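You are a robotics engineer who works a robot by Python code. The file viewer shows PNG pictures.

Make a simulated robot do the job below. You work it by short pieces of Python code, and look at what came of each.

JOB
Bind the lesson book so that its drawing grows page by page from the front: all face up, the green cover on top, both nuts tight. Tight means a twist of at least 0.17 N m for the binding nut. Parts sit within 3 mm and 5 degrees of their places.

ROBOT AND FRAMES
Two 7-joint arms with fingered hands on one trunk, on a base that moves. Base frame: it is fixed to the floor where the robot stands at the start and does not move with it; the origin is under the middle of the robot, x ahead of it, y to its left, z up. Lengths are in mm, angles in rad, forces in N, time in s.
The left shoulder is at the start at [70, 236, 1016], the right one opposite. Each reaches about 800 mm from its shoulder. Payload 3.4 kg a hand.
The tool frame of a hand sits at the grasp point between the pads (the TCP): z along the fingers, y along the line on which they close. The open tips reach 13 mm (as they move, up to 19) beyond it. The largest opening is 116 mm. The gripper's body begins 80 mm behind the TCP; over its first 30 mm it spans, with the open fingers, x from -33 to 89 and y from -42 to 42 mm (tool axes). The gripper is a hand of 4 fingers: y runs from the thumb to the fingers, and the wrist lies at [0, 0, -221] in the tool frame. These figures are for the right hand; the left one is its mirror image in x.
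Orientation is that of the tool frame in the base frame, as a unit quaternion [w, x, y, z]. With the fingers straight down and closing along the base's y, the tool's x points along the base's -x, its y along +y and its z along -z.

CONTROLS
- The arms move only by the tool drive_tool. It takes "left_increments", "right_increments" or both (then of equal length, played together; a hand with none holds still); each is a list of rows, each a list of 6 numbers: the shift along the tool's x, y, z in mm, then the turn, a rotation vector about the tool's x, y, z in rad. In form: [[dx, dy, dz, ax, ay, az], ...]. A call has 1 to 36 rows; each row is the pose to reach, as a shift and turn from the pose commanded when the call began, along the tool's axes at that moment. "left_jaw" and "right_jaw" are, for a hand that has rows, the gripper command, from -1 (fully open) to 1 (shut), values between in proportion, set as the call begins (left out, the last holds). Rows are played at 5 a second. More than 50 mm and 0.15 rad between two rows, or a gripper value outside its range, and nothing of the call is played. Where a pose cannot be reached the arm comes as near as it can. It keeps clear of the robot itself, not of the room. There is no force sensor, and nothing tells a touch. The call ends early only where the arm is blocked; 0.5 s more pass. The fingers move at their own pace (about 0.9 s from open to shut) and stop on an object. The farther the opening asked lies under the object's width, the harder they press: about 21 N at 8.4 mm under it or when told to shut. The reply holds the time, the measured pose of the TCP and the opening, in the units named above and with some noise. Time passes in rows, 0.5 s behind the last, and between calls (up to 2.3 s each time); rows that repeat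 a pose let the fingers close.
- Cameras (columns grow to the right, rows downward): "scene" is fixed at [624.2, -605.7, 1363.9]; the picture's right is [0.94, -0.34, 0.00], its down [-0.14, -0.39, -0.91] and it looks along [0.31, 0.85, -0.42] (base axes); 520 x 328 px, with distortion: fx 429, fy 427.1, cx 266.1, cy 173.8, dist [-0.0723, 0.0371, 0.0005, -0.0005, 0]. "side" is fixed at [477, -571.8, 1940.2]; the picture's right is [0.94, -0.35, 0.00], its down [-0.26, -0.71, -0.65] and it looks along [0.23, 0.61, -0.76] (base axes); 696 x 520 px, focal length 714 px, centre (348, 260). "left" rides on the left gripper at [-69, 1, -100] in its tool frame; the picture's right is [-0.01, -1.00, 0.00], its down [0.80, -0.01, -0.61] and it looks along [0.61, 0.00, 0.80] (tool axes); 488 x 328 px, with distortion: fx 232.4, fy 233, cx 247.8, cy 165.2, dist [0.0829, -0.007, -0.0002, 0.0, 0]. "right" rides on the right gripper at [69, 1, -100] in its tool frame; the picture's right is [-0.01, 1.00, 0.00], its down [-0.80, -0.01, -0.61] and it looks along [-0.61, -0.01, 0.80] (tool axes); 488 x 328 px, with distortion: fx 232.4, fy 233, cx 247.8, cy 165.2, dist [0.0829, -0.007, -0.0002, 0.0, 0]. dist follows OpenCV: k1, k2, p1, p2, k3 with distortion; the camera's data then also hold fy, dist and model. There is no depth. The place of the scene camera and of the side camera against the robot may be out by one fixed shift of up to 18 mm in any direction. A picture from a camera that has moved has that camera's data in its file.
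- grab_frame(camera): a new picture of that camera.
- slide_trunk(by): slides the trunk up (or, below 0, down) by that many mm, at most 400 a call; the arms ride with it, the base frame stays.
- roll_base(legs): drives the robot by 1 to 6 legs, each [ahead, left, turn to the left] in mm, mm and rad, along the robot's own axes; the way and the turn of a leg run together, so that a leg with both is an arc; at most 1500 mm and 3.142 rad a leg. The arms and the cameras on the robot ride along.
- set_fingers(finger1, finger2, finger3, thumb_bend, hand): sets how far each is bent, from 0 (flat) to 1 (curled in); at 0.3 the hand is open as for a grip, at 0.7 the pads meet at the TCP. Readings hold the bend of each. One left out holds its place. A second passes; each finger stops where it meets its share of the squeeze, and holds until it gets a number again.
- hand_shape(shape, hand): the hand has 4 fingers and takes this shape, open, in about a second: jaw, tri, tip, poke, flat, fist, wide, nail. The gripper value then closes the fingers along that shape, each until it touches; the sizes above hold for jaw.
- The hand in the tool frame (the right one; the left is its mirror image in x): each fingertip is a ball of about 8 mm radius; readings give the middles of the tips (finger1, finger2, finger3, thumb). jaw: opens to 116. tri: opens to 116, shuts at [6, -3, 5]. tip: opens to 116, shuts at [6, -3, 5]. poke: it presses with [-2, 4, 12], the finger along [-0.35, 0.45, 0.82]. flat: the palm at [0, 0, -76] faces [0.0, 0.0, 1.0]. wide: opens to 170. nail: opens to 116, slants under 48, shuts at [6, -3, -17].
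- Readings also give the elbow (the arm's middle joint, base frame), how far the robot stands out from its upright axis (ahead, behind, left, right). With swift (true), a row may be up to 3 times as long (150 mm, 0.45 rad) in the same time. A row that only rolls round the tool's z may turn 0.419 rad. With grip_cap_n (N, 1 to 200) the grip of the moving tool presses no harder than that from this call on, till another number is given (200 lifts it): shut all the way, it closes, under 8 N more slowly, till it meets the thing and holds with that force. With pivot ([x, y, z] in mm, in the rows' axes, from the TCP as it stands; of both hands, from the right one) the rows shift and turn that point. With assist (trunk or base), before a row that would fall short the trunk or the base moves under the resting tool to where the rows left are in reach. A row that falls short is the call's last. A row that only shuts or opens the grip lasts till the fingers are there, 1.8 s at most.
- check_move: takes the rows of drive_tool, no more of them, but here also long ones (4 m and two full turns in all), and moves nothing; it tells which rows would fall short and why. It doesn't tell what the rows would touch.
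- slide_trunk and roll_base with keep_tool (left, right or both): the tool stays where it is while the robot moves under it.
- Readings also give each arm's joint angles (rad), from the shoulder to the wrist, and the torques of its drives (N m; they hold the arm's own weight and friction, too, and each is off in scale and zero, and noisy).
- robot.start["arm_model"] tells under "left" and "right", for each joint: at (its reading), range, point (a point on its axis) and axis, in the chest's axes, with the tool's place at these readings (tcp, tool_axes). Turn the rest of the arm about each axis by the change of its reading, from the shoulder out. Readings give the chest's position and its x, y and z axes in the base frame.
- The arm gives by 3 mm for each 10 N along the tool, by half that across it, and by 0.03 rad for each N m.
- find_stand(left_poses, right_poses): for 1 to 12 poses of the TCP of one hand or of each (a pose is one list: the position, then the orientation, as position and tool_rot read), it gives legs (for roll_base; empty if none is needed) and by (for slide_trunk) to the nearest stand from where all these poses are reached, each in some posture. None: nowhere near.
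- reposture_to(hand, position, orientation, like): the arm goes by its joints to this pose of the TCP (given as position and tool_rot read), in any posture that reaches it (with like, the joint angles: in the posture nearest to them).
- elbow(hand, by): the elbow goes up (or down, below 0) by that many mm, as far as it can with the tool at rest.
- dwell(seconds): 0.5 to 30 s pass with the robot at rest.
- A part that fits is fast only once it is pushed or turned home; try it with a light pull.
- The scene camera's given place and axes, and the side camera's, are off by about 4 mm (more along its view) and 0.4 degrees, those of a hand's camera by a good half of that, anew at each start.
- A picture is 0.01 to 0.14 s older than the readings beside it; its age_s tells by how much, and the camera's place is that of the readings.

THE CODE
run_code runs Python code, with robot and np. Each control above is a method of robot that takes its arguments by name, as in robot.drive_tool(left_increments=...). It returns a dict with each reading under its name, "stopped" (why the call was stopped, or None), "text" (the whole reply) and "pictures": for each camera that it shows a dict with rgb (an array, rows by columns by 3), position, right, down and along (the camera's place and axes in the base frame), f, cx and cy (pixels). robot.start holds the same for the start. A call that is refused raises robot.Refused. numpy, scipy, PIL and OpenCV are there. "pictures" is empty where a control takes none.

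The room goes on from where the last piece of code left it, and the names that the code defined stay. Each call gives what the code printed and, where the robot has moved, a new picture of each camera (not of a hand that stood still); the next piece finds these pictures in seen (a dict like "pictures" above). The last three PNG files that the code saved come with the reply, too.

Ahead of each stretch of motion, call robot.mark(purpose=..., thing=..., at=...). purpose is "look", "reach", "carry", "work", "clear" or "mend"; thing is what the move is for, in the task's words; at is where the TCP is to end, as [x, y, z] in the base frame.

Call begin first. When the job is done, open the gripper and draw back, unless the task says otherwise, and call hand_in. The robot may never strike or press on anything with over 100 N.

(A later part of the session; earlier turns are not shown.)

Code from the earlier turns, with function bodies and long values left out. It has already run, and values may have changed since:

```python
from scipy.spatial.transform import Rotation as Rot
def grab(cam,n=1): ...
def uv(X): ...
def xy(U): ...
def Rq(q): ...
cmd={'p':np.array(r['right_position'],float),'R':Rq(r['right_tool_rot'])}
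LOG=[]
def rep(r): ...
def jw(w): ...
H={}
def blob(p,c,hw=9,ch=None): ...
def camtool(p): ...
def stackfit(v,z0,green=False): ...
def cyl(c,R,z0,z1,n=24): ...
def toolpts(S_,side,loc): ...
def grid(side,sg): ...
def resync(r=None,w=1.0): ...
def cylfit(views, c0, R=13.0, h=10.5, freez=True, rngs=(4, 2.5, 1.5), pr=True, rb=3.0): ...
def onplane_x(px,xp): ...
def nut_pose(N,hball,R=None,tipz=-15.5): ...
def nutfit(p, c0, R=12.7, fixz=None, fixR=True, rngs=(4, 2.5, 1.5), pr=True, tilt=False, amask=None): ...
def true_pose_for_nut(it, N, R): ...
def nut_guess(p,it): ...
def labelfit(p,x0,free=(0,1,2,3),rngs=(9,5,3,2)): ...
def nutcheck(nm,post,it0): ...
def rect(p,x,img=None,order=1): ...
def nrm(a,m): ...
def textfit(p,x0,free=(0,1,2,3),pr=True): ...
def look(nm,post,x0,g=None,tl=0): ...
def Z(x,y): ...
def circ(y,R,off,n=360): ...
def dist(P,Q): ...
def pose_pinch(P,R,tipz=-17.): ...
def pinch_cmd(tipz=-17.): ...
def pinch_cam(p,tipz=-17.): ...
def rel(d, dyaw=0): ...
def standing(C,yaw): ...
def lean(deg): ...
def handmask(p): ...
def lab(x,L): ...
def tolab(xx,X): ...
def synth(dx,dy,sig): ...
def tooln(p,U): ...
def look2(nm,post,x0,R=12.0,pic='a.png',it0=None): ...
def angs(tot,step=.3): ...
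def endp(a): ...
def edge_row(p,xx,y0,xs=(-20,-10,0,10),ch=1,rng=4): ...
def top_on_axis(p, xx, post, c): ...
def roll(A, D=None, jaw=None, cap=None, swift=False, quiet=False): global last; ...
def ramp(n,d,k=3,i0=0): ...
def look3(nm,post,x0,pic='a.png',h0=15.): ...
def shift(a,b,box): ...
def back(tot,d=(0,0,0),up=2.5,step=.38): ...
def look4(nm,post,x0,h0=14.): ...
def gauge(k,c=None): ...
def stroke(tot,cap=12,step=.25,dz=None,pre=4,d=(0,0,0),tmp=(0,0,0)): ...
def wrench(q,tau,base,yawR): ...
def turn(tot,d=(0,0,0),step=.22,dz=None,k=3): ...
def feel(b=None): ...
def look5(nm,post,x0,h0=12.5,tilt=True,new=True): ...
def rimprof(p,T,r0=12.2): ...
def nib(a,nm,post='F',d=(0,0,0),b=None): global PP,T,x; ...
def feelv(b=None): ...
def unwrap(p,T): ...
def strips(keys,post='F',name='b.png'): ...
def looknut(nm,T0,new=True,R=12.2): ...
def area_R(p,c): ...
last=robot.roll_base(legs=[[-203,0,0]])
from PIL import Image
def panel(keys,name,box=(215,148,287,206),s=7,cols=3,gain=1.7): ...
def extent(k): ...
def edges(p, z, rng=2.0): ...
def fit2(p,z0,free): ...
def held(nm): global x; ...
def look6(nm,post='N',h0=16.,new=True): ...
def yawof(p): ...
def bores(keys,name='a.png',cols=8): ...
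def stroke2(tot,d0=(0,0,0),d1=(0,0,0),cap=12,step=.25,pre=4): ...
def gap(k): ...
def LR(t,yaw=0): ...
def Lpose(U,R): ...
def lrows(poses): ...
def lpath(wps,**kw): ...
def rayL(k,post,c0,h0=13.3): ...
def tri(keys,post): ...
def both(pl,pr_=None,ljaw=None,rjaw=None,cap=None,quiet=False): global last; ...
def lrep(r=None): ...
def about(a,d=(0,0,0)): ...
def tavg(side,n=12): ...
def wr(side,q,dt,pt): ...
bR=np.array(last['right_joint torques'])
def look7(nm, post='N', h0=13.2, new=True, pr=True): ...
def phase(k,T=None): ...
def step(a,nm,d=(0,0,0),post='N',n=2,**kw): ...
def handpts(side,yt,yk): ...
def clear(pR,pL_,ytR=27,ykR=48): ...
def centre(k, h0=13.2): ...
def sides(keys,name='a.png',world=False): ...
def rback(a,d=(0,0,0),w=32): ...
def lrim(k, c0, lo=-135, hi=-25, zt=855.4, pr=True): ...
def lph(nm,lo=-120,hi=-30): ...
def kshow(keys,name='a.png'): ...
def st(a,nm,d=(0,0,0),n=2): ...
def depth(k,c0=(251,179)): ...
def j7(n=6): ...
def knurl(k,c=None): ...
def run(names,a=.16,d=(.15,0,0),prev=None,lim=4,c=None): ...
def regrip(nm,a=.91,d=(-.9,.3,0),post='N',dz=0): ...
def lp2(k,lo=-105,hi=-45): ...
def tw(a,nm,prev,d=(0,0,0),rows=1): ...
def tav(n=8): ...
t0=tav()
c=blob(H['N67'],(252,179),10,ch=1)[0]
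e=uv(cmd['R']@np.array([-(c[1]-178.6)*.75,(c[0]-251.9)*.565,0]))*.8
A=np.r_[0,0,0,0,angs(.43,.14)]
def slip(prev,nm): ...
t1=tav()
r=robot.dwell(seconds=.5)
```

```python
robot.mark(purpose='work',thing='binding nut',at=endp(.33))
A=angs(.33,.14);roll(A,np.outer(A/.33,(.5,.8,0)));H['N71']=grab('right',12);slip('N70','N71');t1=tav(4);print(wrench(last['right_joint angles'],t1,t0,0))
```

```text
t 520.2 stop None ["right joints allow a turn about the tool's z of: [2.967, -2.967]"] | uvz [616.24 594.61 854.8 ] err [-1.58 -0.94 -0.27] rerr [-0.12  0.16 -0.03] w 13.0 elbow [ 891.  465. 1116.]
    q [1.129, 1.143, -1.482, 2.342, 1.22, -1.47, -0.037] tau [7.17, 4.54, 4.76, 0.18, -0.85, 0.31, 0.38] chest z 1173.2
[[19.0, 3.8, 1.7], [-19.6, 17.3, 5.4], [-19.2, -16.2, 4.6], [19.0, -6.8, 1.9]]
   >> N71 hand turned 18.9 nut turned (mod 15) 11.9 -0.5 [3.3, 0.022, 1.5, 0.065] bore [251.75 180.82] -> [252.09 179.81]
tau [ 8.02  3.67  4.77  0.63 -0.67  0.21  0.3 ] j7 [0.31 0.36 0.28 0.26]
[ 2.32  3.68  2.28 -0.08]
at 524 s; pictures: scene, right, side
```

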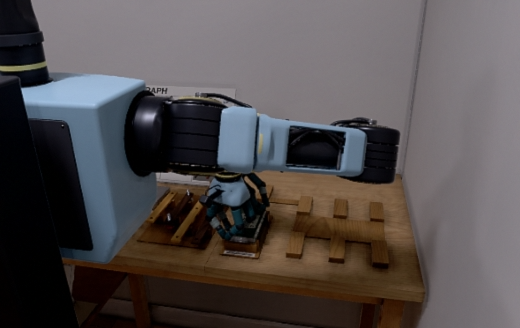

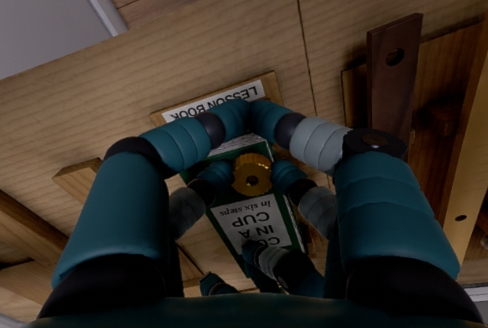

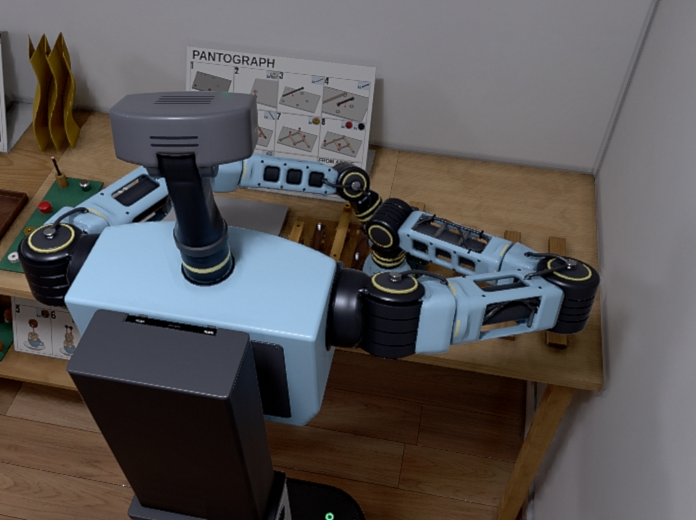

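```python
robot.mark(purpose='work',thing='binding nut',at=endp(.18))
roll([.18],[(.4,.3,0)],swift=True);H['N72']=grab('right',12);slip('N71','N72');t1=tav(4);print(wrench(last['right_joint angles'],t1,t0,0));panel(['N70','N71','N72'],'a.png',box=(222,146,284,206),s=8,cols=3,gain=2.0)
```

```text
t 524.4 stop None ["right joints allow a turn about the tool's z of: [2.793, -3.142]"] | uvz [613.26 597.11 855.1 ] err [-1.73  0.    0.02] rerr [-0.17  0.07  0.54] w 13.0 elbow [ 891.  464. 1114.]
    q [1.115, 1.131, -1.464, 2.334, 1.222, -1.478, 0.134] tau [7.6, 5.27, 4.9, -0.65, -0.95, -0.37, 0.43] chest z 1173.1
[[19.0, 3.8, 1.7], [-19.6, 17.3, 5.4], [-19.2, -16.2, 4.6], [19.0, -6.8, 1.9]]
   >> N72 hand turned 9.8 nut turned (mod 15) 0.9 0.8 [13.3, 0.019, 11.4, 0.038] bore [252.09 179.81] -> [252.34 180.22]
tau [ 7.9   5.02  4.84 -0.45 -1.12 -0.35  0.4 ] j7 [0.43 0.41 0.41 0.36]
[ 5.62  4.91  1.51 -0.15]
at 528 s; pictures: scene, right, side, a.png
```

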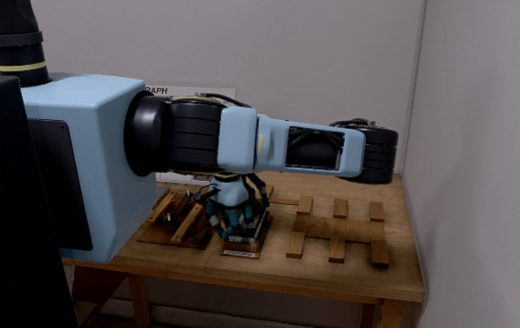

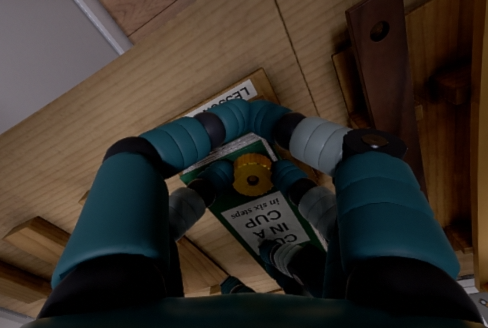

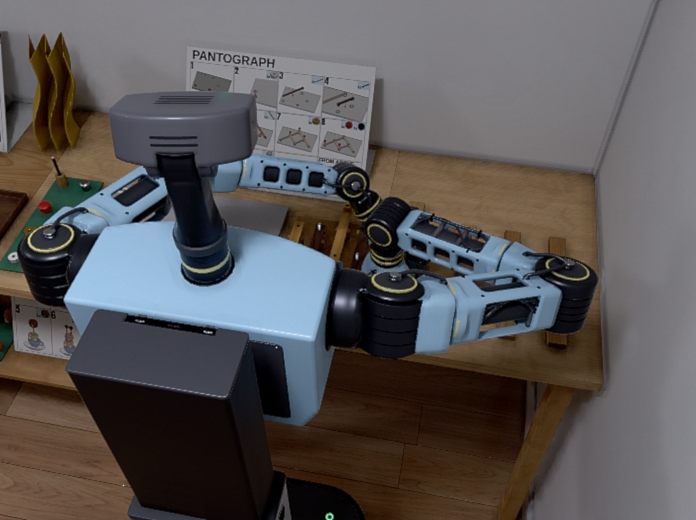

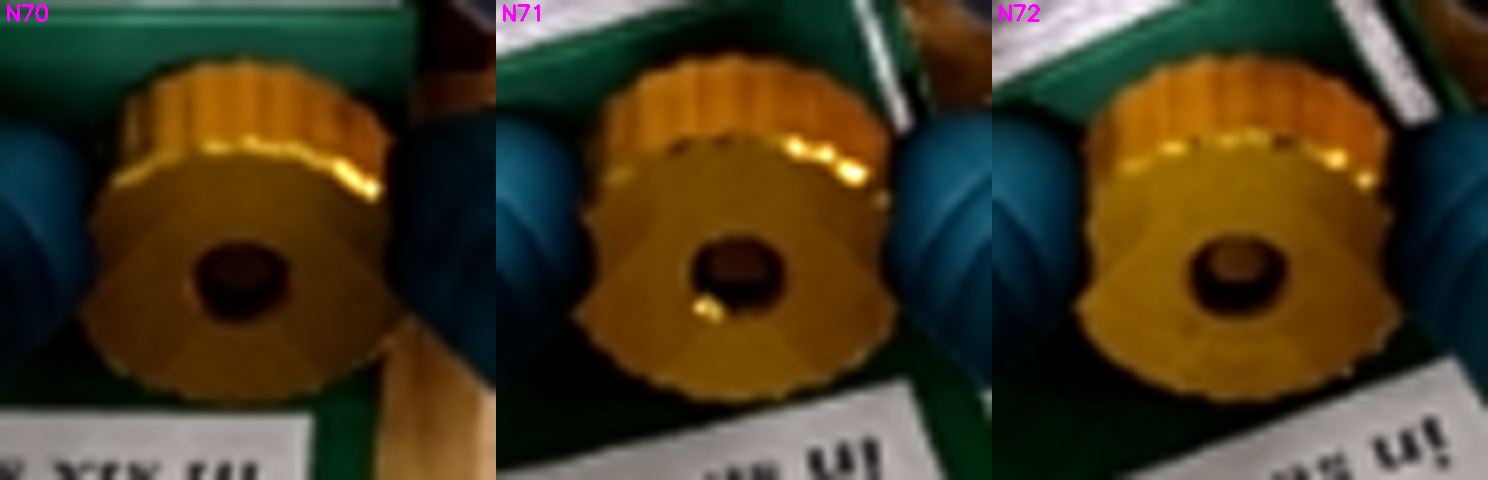

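```python
print(last['right_bend'],last['right_fingertips'])
robot.mark(purpose='work',thing='binding nut',at=endp(0))
roll(np.zeros(4),jaw=1,cap=45);print(last['right_bend'])
r=robot.dwell(seconds=1.5);print(r['right_bend'],r['right_fingertips'],r['right_joint torques'])
print(last['text'][:50]); print(robot.start['text'][:3000])
```

```text
[0.73, 0.63, 0.64, 0.68] [[19.0, 3.8, 1.7], [-19.6, 17.3, 5.4], [-19.2, -16.2, 4.6], [19.0, -6.8, 1.9]]
t 528.6 stop None ["right joints allow a turn about the tool's z of: [2.793, -3.142]"] | uvz [613.23 596.98 855.1 ] err [-1.76 -0.14  0.02] rerr [-0.18  0.23  0.32] w 13.0 elbow [ 891.  464. 1114.]
    q [1.115, 1.131, -1.464, 2.334, 1.222, -1.478, 0.136] tau [7.95, 4.69, 4.83, -0.66, -1.06, -0.36, 0.37] chest z 1173.1
[[19.0, 3.8, 1.7], [-19.6, 17.3, 5.4], [-19.2, -16.2, 4.6], [19.0, -6.8, 1.9]]
[0.73, 0.64, 0.64, 0.68]
[0.73, 0.64, 0.64, 0.68] [[19.0, 3.8, 1.7], [-19.6, 17.3, 5.4], [-19.2, -16.2, 4.6], [19.0, -6.8, 1.9]] [7.94, 5.37, 4.56, -0.14, -1.13, -0.3, 0.4]
time_s: 528.6
left_position: [925.1, 239.5, 865.3]
time_s: 0.0
left_position: [426.0, 393.4, 1134.0]
left_tool_rot: [-0.001, 0.001, 1.0, -0.002]
left_width: 115.9
left_shape: jaw
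left_bend: [0.3, 0.3, 0.3, 0.3]
left_fingertips: [[-19.6, 65.9, 4.8], [19.1, 65.7, 4.8], [19.2, -65.7, 4.6], [-18.6, -65.9, 5.2]]
left_joint angles: [2.834, 0.75, -2.482, 1.154, -0.885, 2.011, -1.422]
left_joint torques: [7.65, -5.83, 4.26, -2.89, -0.03, -0.05, -0.01]
left_elbow: [155.2, 411.1, 1213.5]
right_position: [469.0, -53.7, 1049.0]
right_tool_rot: [0.0, 0.0, 1.0, -0.001]
right_width: 115.9
right_shape: jaw
right_bend: [0.3, 0.3, 0.3, 0.3]
right_fingertips: [[18.3, 65.2, 4.5], [-18.7, 66.0, 4.3], [-18.8, -65.6, 5.3], [19.0, -65.7, 5.0]]
right_joint angles: [2.0, 0.265, -1.346, 1.227, 1.876, -2.011, -0.494]
right_joint torques: [11.72, 1.82, 4.14, -1.23, 0.18, 0.31, 0.17]
right_elbow: [313.0, -281.8, 1134.6]
trunk travel left (down, up): [-523.0, 417.0]
robot x, y, heading: [-0.8, 1.8, -0.003]
stands out: [522.0, 263.0, 486.0, 351.0]
chest position: [3.0, 2.1, 1014.9]
chest axes: [[1.0, 0.0, -0.0026], [0.0, 1.0, -0.001], [0.0026, 0.001, 1.0]]
at 530 s; pictures: scene, side
```

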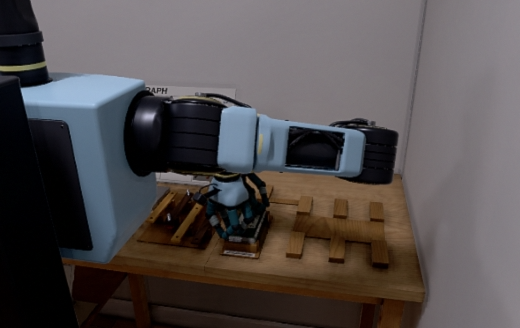

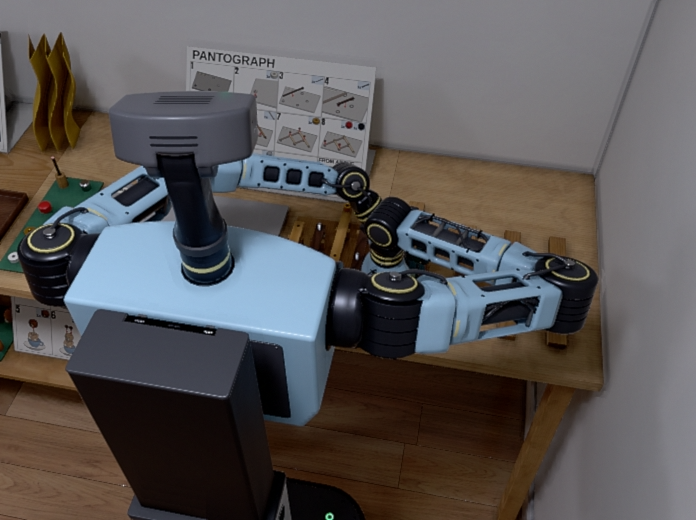

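```python
regrip('N73',a=.93,d=(-1.6,-.6,0));print(last['right_bend'])
bU=np.array(last['right_joint torques'])
ey=uv(cmd['R']@np.array([0,1.,0]));print(ey)
robot.mark(purpose='work',thing='binding nut',at=[float(v) for v in cmd['p']+xy(ey*6.5)])
roll(np.zeros(7),ramp(7,ey*6.5,3));feel(bU);print(last['right_bend']);lrep();look7('N74')
```

```text
t 532.6 stop None ["right joints allow a turn about the tool's z of: [3.84, -2.094]"] | uvz [631.63 596.21 855.7 ] err [ 0.93 -0.36  0.65] rerr [ 0.16 -0.19  0.17] w 31.8 elbow [ 895.  456. 1120.]
    q [1.138, 1.192, -1.489, 2.347, 1.227, -1.454, -0.831] tau [6.66, 2.81, 3.29, 1.61, 0.1, 0.37, 0.11] chest z 1173.2
[[18.0, 23.6, 4.7], [-18.5, 24.5, 4.6], [-18.5, -23.3, 4.7], [18.7, -24.2, 4.8]]
blob [250.68 178.87] label [636.94 668.25 841.89   0.43] nut in page [-16.65 -57.58  13.2 ] top in tool [-19.7   -0.36   1.1 ] | pinch - top [-0.4  -0.67 -3.91]
N73ol centre [622.25 612.19 855.4 ] phase 12.85 amp 0.163 res 0.066
trim [0.43 0.38 0.  ]
t 539.5 stop None ["right joints allow a turn about the tool's z of: [3.84, -2.094]"] | uvz [631.44 596.33 855.2 ] err [ 0.31 -0.62  0.15] rerr [-0.09 -0.23 -0.16] w 7.3 elbow [ 896.  455. 1122.]
    q [1.138, 1.19, -1.489, 2.344, 1.227, -1.454, -0.829] tau [7.13, 2.74, 4.32, 1.62, -0.1, 0.58, 0.24] chest z 1173.2
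[[19.5, 5.3, 2.5], [-18.5, 16.9, 4.4], [-18.7, -17.5, 3.8], [18.0, -3.9, 2.6]]
force, twist on nut [-0.92  1.21  4.03 -0.07]
[0.71, 0.64, 0.64, 0.73]
[-0.9  -0.43  0.  ]
t 541.4 stop None ["right joints allow a turn about the tool's z of: [3.84, -2.094]"] | uvz [626.73 594.44 855.1 ] err [1.47 0.27 0.05] rerr [ 0.18 -0.55 -0.57] w 6.6 elbow [ 895.  462. 1124.]
    q [1.192, 1.175, -1.538, 2.351, 1.236, -1.456, -0.791] tau [5.96, -0.14, 4.81, 4.21, 0.85, 2.13, 0.06] chest z 1170.1
[[19.5, 5.3, 2.5], [-19.0, 13.9, 4.2], [-19.2, -20.3, 5.5], [18.0, -3.9, 2.6]]
force, twist on nut [-8.76 -1.88 -0.06  0.01]
[0.71, 0.66, 0.62, 0.73]
LEFT tcp [657.45 693.59 865.3 ] err [-0.27  0.08  5.02] rerr [-0.22  0.33 -0.18] low tips [648.5  705.47 850.17] [643.74 686.54 849.34] elbow [ 259.  586. 1132.] 
    q [1.449, -0.194, -1.89, 1.002, -0.948, 0.735, -2.485] tau [6.76, -0.9, 0.84, -0.66, -0.69, 0.2, -0.03] [[-18.2, 10.0, 3.8], [18.3, 9.8, 4.4], [19.4, -9.7, 4.7], [-19.6, -9.3, 5.5]]
blob [245.53 178.63] label [620.58 727.67 795.41   0.35] nut in page [-15.85 -80.22  13.2 ] top in tool [-58.84  -4.24  46.91] | pinch - top [ 12.28 -37.98  41.84]
at 542 s; pictures: scene, right, side, a.png
```

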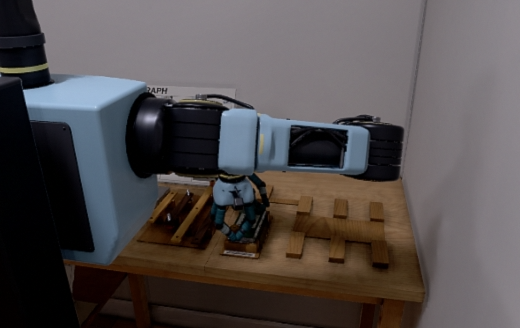

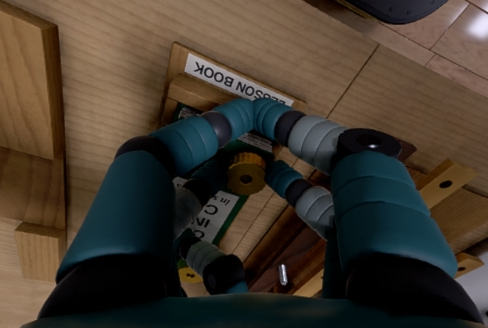

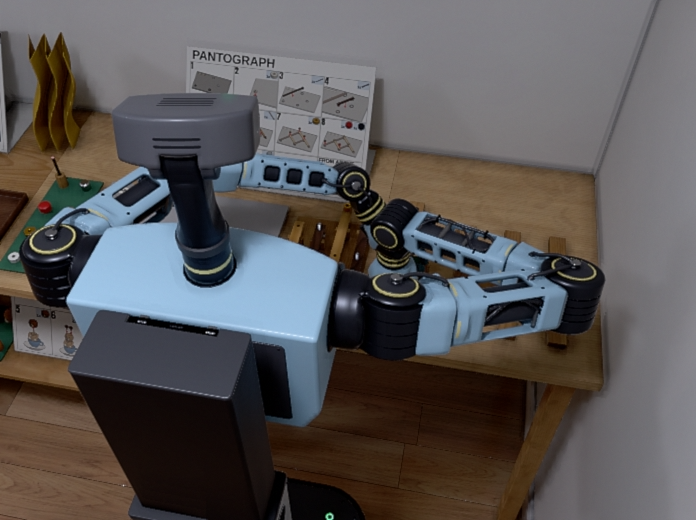

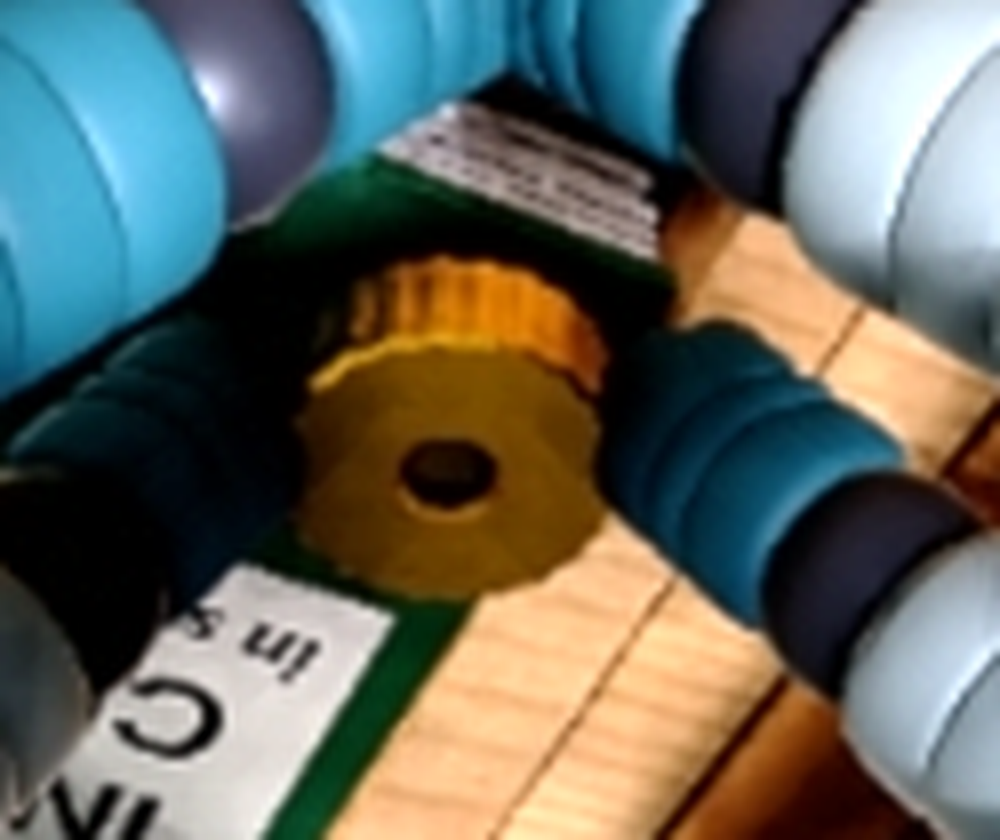

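```python
robot.mark(purpose='work',thing='binding nut',at=endp(0))
last=robot.set_fingers(finger2=0.9,hand='right');rep(last);print(last['right_bend'],last['right_fingertips']);feel(bU)
r=last=robot.dwell(seconds=1);print(r['right_bend'],r['right_fingertips']);feel(bU)
H['N75']=grab('right',12);print(blob(H['N75'],(247,179),10,ch=1));panel(['N73','N74','N75'],'a.png',box=(212,146,284,206),s=7,cols=3,gain=2.2)
```

```text
t 542.6 stop None [] | uvz [628.22 594.31 854.6 ] err [ 2.96  0.15 -0.45] rerr [-0.01 -0.38 -0.64] w 0.0 elbow [ 895.  462. 1124.]
    q [1.192, 1.176, -1.538, 2.351, 1.237, -1.454, -0.791] tau [5.88, -0.94, 4.14, 4.98, 1.46, 2.48, -0.01] chest z 1170.1
[0.71, 0.65, 0.63, 0.72] [[19.5, 5.3, 2.5], [-19.2, 15.9, 4.5], [-18.5, -19.4, 4.6], [18.8, -4.1, 3.1]]
force, twist on nut [-11.27  -3.93  -0.17   0.02]
[0.71, 0.65, 0.63, 0.72] [[19.5, 5.3, 2.5], [-19.2, 15.9, 4.5], [-18.5, -19.4, 4.6], [18.8, -4.1, 3.1]]
force, twist on nut [-11.36  -3.85  -0.52   0.06]
(array([247.84, 178.9 ]), np.float64(5.3542304885415275))
at 544 s; pictures: scene, right, side, a.png
```

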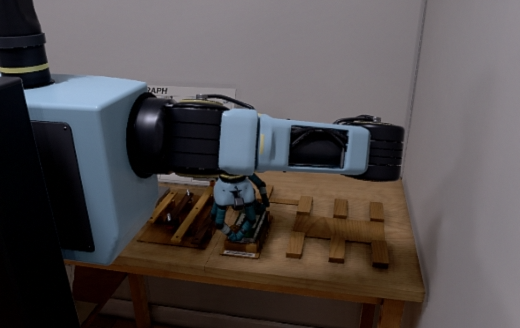

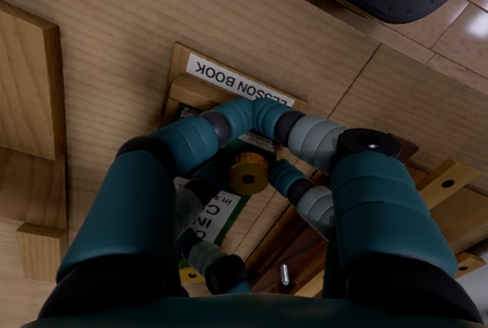

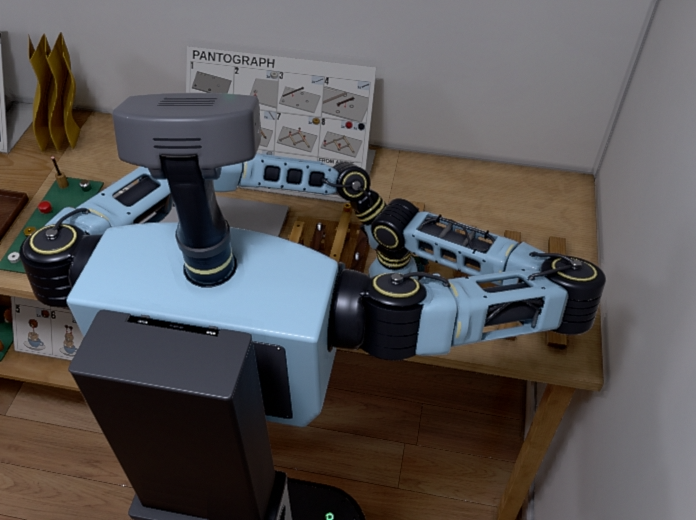

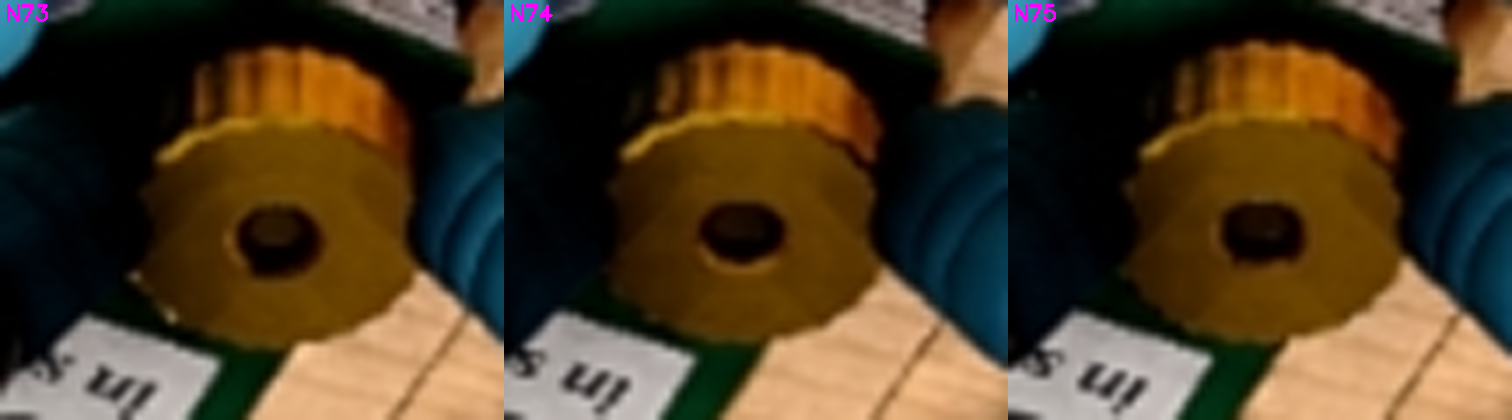

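```python
robot.mark(purpose='work',thing='binding nut',at=endp(0))
roll(np.zeros(7),jaw=1,cap=200);print(last['right_bend']);feel(bU)
r=last=robot.dwell(seconds=1);print(r['right_bend'],r['right_fingertips']);feel(bU)
H['N76']=grab('right',12);print(blob(H['N76'],(247,179),10,ch=1));panel(['N74','N75','N76'],'a.png',box=(212,146,284,206),s=7,cols=3,gain=2.2)
```

```text
t 545.1 stop None ["right joints allow a turn about the tool's z of: [3.84, -2.094]"] | uvz [626.49 594.06 855.2 ] err [ 1.23 -0.11  0.15] rerr [-0.01 -0.38 -0.4 ] w 6.9 elbow [ 895.  462. 1124.]
    q [1.192, 1.175, -1.538, 2.353, 1.236, -1.454, -0.794] tau [6.77, 0.82, 4.35, 3.06, 0.4, 1.52, 0.08] chest z 1170.5
[[19.5, 5.3, 2.5], [-19.4, 12.7, 4.5], [-19.4, -21.3, 4.5], [18.8, -4.6, 2.9]]
[0.72, 0.67, 0.61, 0.73]
force, twist on nut [-5.23 -0.77 -0.45  0.06]
[0.72, 0.67, 0.61, 0.73] [[19.5, 5.3, 2.5], [-19.4, 12.7, 4.5], [-19.4, -21.3, 4.5], [18.8, -4.6, 2.9]]
force, twist on nut [-5.18 -0.85 -0.62 -0.04]
(array([243.3 , 178.76]), np.float64(5.376478079474099))
at 546 s; pictures: scene, right, side, a.png
```

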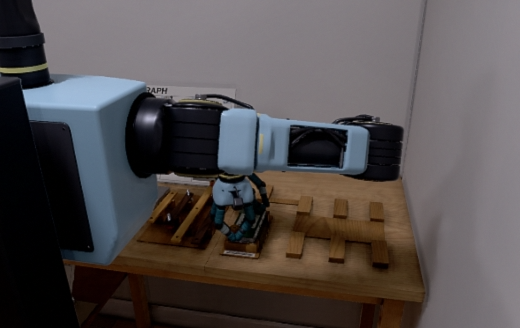

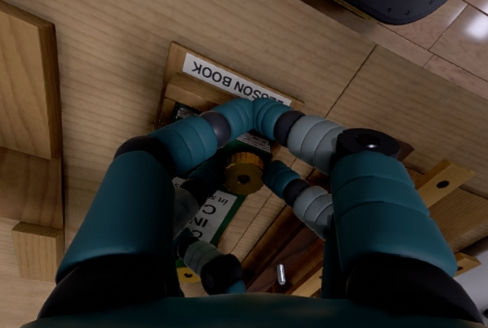

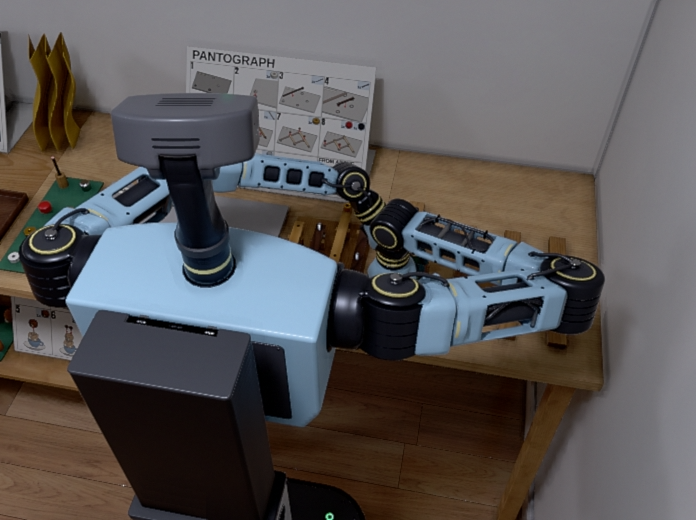

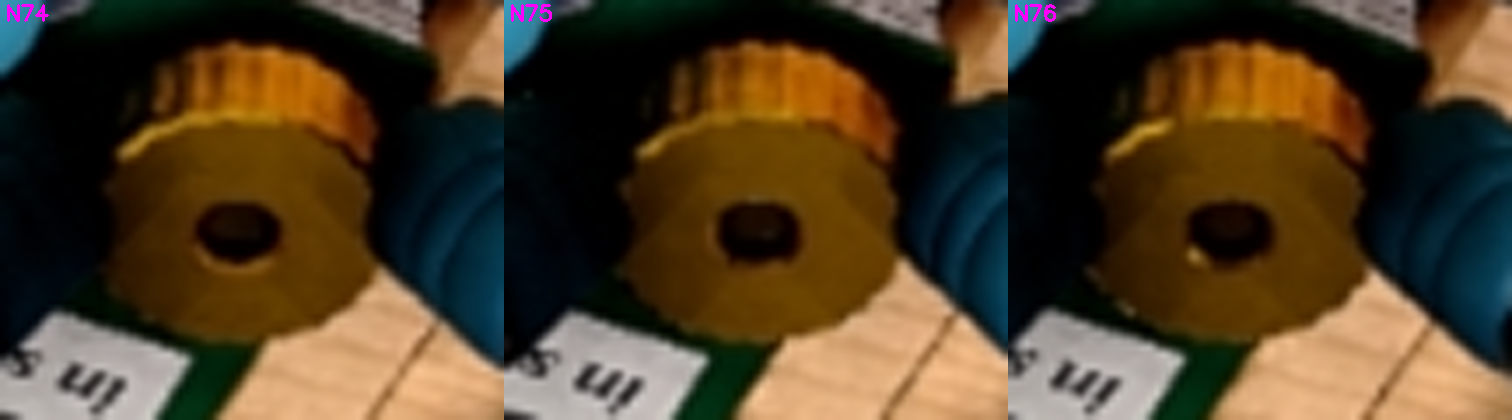

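```python
rows=[]
for a,b in zip(LOG[:-1],LOG[1:]):
    ra,rb=a[2],b[2];R=Rq(rb['right_tool_rot'])
    rows.append((rb['time_s'],rb['time_s']-ra['time_s'],rb['right_joint angles'][6]-ra['right_joint angles'][6],rb['right_joint torques'][6],np.degrees(np.arccos(-R[2,2])),Rot.from_matrix(b[1].T@R).as_rotvec()[2],uv(rb['right_position'])[2]))
rows=np.array(rows);ok=(rows[:,4]<2)&(rows[:,1]<9)
for lo,hi in ((-9,-.2),(-.2,-.04),(-.04,-.01),(-.01,.01),(.01,.04),(.04,.2),(.2,9)):
    m=ok&(rows[:,2]>lo)&(rows[:,2]<=hi);print((lo,hi),m.sum(),'j7 %.3f +- %.3f'%(rows[m,3].mean(),rows[m,3].std()) if m.any() else '',rows[m,3][:14])
print(np.polyfit(rows[ok,3],np.degrees(rows[ok,5]),1))
```

```text
(-9, -0.2) 12 j7 0.211 +- 0.037 [0.21 0.19 0.18 0.23 0.17 0.2  0.2  0.2  0.16 0.3  0.24 0.25]
(-0.2, -0.04) 5 j7 0.176 +- 0.036 [0.15 0.19 0.12 0.2  0.22]
(-0.04, -0.01) 7 j7 0.197 +- 0.052 [0.1  0.2  0.18 0.24 0.26 0.16 0.24]
(-0.01, 0.01) 52 j7 0.217 +- 0.049 [0.18 0.26 0.16 0.17 0.15 0.23 0.2  0.26 0.22 0.25 0.24 0.23 0.27 0.18]
(0.01, 0.04) 8 j7 0.205 +- 0.036 [0.26 0.25 0.18 0.22 0.14 0.19 0.19 0.21]
(0.04, 0.2) 3 j7 0.197 +- 0.077 [0.27 0.23 0.09]
(0.2, 9) 12 j7 0.212 +- 0.045 [0.23 0.23 0.23 0.25 0.18 0.31 0.13 0.17 0.23 0.17 0.2  0.21]
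[ 0.19 -0.01]
at 546 s; pictures: none, as the robot has not moved
```

```python
robot.mark(purpose='work',thing='binding nut',at=endp(.46))
A=np.r_[0,0,angs(.46,.14)];roll(A,ramp(len(A),-ey*6.3,2));H['N77']=grab('right',12);slip('N73','N77');t1=tav(4);print(wrench(last['right_joint angles'],t1,t0,0));look7('N77',new=False)
```

```text
t 548.4 stop None ["right joints allow a turn about the tool's z of: [3.316, -2.618]"] | uvz [620.53 595.87 855.7 ] err [-1.87  1.09  0.64] rerr [-0.21  0.06  0.75] w 6.5 elbow [ 893.  464. 1119.]
    q [1.154, 1.161, -1.497, 2.344, 1.234, -1.461, -0.356] tau [5.42, 3.41, 2.94, 1.29, 0.31, -0.14, 0.43] chest z 1170.1
[[19.5, 5.3, 2.5], [-19.1, 16.5, 5.0], [-18.9, -18.4, 3.4], [18.8, -4.6, 2.9]]
   >> N77 hand turned 25.6 nut turned (mod 15) 8.6 9.7 [2.6, 0.018, 2.2, 0.053] bore [251.36 180.13] -> [249.04 176.79]
tau [ 5.41  3.48  2.58  1.12  0.45 -0.18  0.47] j7 [0.46 0.49 0.48 0.47]
[ 2.29 -1.61 -1.29 -0.23]
blob [249.04 176.8 ] label [635.35 669.34 841.97  -0.32] nut in page [-16.48 -57.07  13.2 ] top in tool [-17.75  -1.29   0.64] | pinch - top [-1.6   1.51 -4.35]
at 552 s; pictures: scene, right, side, a.png
```

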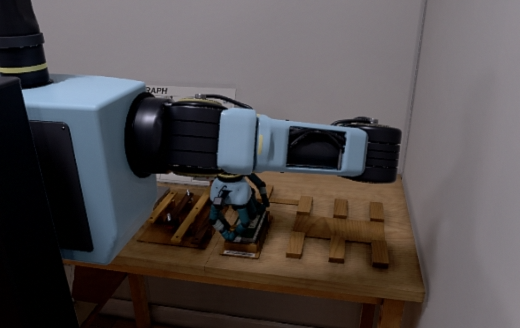

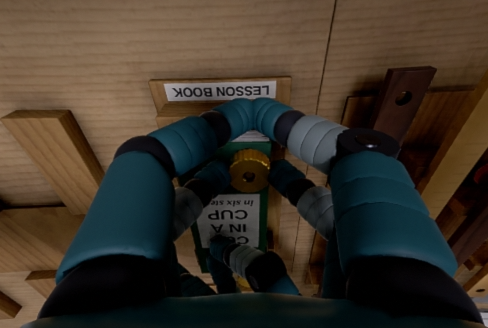

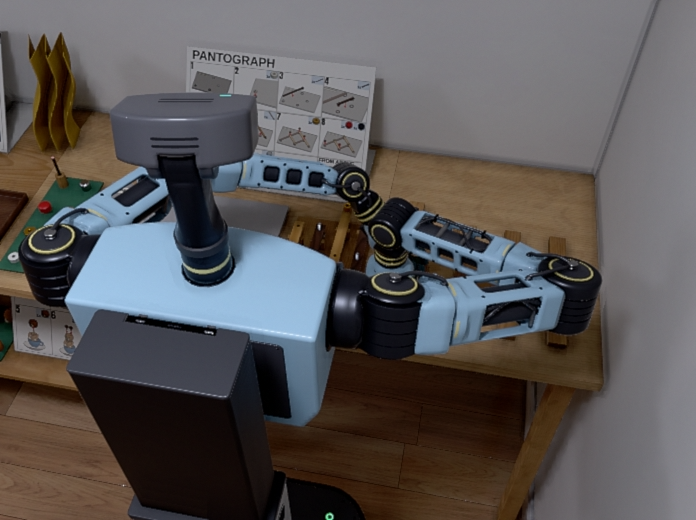

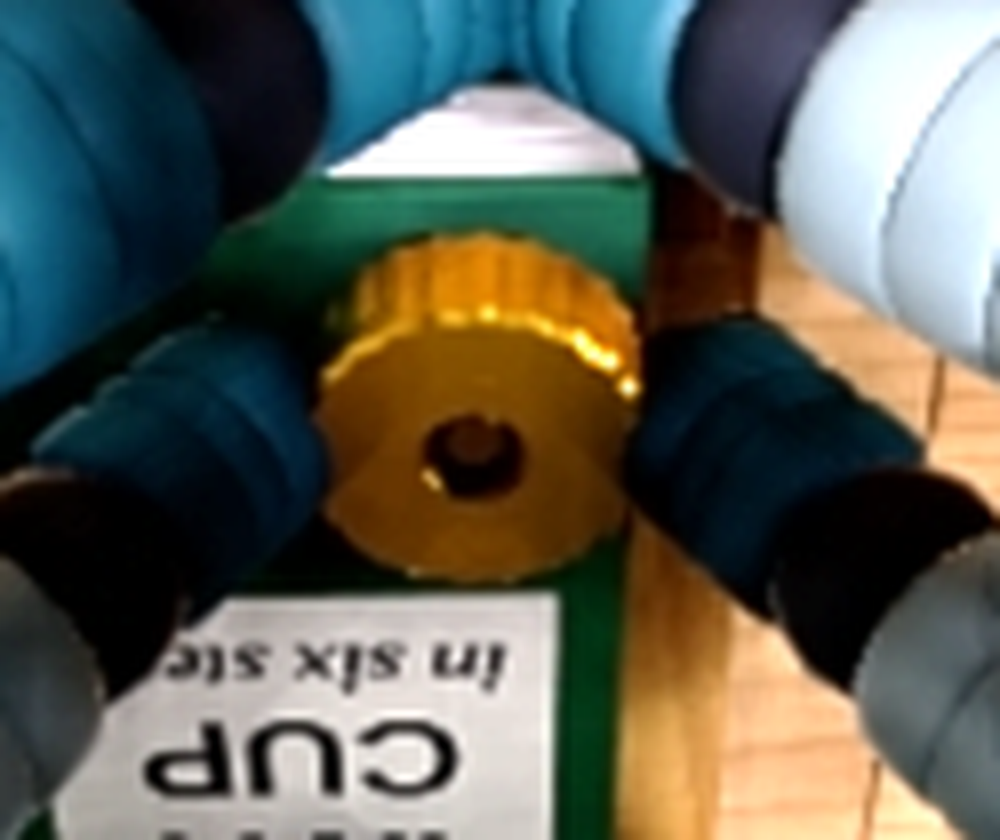

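```python
robot.mark(purpose='work',thing='binding nut',at=[float(v) for v in cmd['p']+xy([0,-7,0])])
roll([0,0],[(0,-4,0),(0,-7,0)]);ra=last;H['N78']=grab('right',2);print('pull',wrench(ra['right_joint angles'],ra['right_joint torques'],t0,0));lrep()
roll([0,0],[(0,4,0),(0,6.5,0)]);H['N79']=grab('right',8);print('after',wrench(last['right_joint angles'],last['right_joint torques'],t0,0))
for k in ('N77','N78','N79'):print(k,blob(H[k],(249,179),10,ch=1))
panel(['N77','N78','N79'],'a.png',box=(212,140,284,210),s=7,cols=3,gain=2.2)
```

```text
t 552.8 stop None ["right joints allow a turn about the tool's z of: [3.316, -2.618]"] | uvz [621.21 588.17 854.6 ] err [-1.19  0.38 -0.46] rerr [-0.1   0.26  0.24] w 6.0 elbow [ 897.  460. 1123.]
    q [1.145, 1.18, -1.501, 2.372, 1.225, -1.457, -0.335] tau [5.76, 4.94, 3.15, 1.76, 0.38, -0.37, 0.3] chest z 1170.0
[[19.5, 5.3, 2.5], [-19.1, 16.5, 5.0], [-19.7, -16.0, 3.8], [18.8, -4.6, 2.9]]
pull [ 3.61 -2.09  1.54 -0.03]
LEFT tcp [658.   692.16 865.9 ] err [ 0.27 -1.35  5.62] rerr [-0.03  0.04  0.13] low tips [648.94 704.68 849.65] [644.61 685.46 849.69] elbow [ 260.  588. 1129.] 
    q [1.447, -0.197, -1.89, 1.0, -0.948, 0.731, -2.485] tau [7.19, 0.29, 0.1, -0.66, -0.88, 0.57, -0.01] [[-18.2, 10.0, 3.8], [19.2, 10.4, 5.1], [19.4, -9.3, 4.9], [-19.6, -9.3, 5.5]]
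t 554.0 stop None ["right joints allow a turn about the tool's z of: [3.316, -2.618]"] | uvz [621.96 588.87 854.7 ] err [-0.44 -5.42 -0.36] rerr [-0.68 -0.07  0.14] w 6.0 elbow [ 893.  464. 1119.]
    q [1.148, 1.169, -1.496, 2.354, 1.237, -1.466, -0.34] tau [11.4, 4.2, 7.44, -1.34, -2.86, 0.72, 0.21] chest z 1170.1
[[19.5, 5.3, 2.5], [-19.1, 16.5, 5.0], [-19.7, -16.0, 3.8], [18.8, -4.6, 2.9]]
after [ 3.61 14.12  3.27  0.06]
N77 (array([249.04, 176.79]), np.float64(5.6770481745453605))
N78 (array([250.81, 187.01]), np.float64(5.33375534475254))
N79 (array([251.08, 186.41]), np.float64(5.45362998289194))
at 554 s; pictures: scene, right, side, a.png
```

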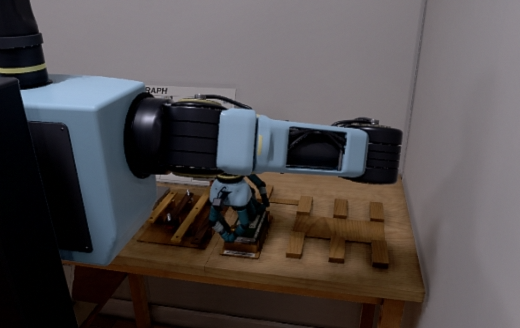

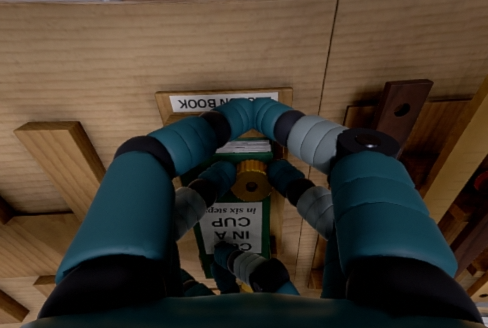

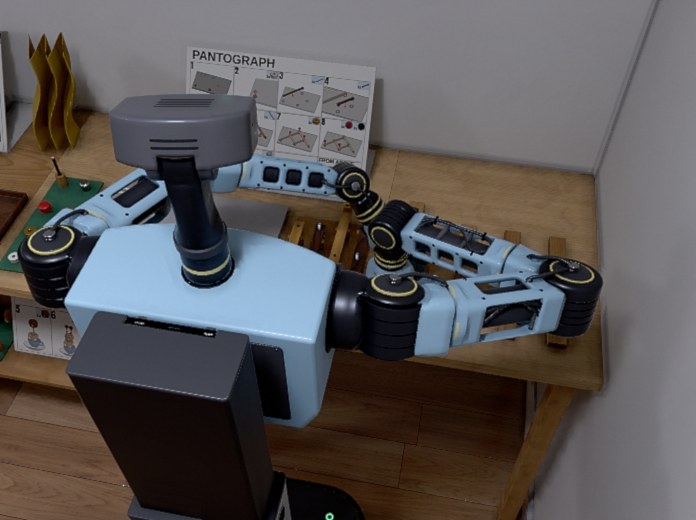

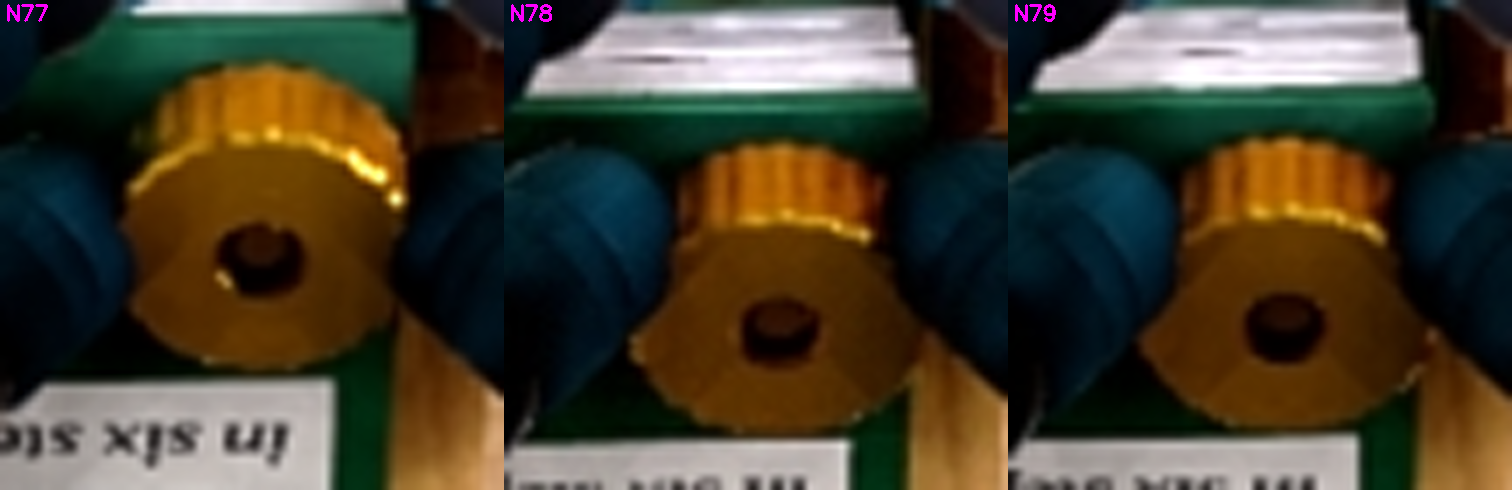

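```python
robot.mark(purpose='clear',thing='binding nut',at=[float(v) for v in cmd['p']])
roll([0,0,0],[(0,-3,0),(0,-2,.5),(0,0,1.5)],jaw=jw(38));look7('N80');lph('N80');lp2('N80l');lp2('N73ol')
for k in ('N54o','N60o','N67','N73o','N80'):print(k,'yaw %.0f'%yawof(H[k]),phase(k,centre(k)))
A=[np.clip((H[k]['rgbf'][160:225,385:440]/160)**.7*255,0,255).astype(np.uint8) for k in ('N73ol','N80l')]
Image.fromarray(np.hstack(A)).resize((1100,650),Image.BICUBIC).save('b.png')
```

```text
t 555.3 stop None ["right joints allow a turn about the tool's z of: [3.316, -2.618]"] | uvz [621.94 596.64 856.3 ] err [-0.46  2.35 -0.26] rerr [-0.01 -0.05 -0.02] w 37.6 elbow [ 893.  464. 1119.]
    q [1.152, 1.161, -1.492, 2.349, 1.234, -1.471, -0.335] tau [6.92, 2.84, 3.5, 1.6, 0.24, 0.26, 0.24] chest z 1170.5
[[18.9, 27.0, 5.4], [-18.8, 27.7, 4.9], [-18.7, -27.6, 4.5], [18.7, -26.7, 4.8]]
blob [249.99 175.91] label [636.7  670.07 841.46  -0.12] nut in page [-16.53 -57.41  13.2 ] top in tool [-18.17  -0.74   1.91] | pinch - top [-1.01  1.11 -3.09]
N80l centre [626.17 615.62 855.4 ] phase 12.95 amp 0.048 res 1.155
N80l centre [626.63 616.16 855.4 ] phase 9.97 amp 0.397 res 0.999
N73ol centre [622.34 612.23 855.4 ] phase 12.34 amp 0.163 res 0.064
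N54o yaw 25 [(6.2, 0.131), (8.57, 0.155), (13.66, 0.074), (10.51, 0.567)]
N60o yaw 25 [(5.6, 0.143), (7.13, 0.184), (3.01, 0.085), (9.66, 0.565)]
N67 yaw 26 [(0.78, 0.137), (2.13, 0.216), (0.81, 0.25), (0.41, 0.404)]
N73o yaw 25 [(10.82, 0.121), (12.09, 0.209), (14.16, 0.16), (11.42, 0.767)]
N80 yaw -1 [(10.19, 0.026), (11.57, 0.095), (14.51, 0.074), (1.39, 0.974)]
at 555 s; pictures: scene, right, side, a.png, b.png
```

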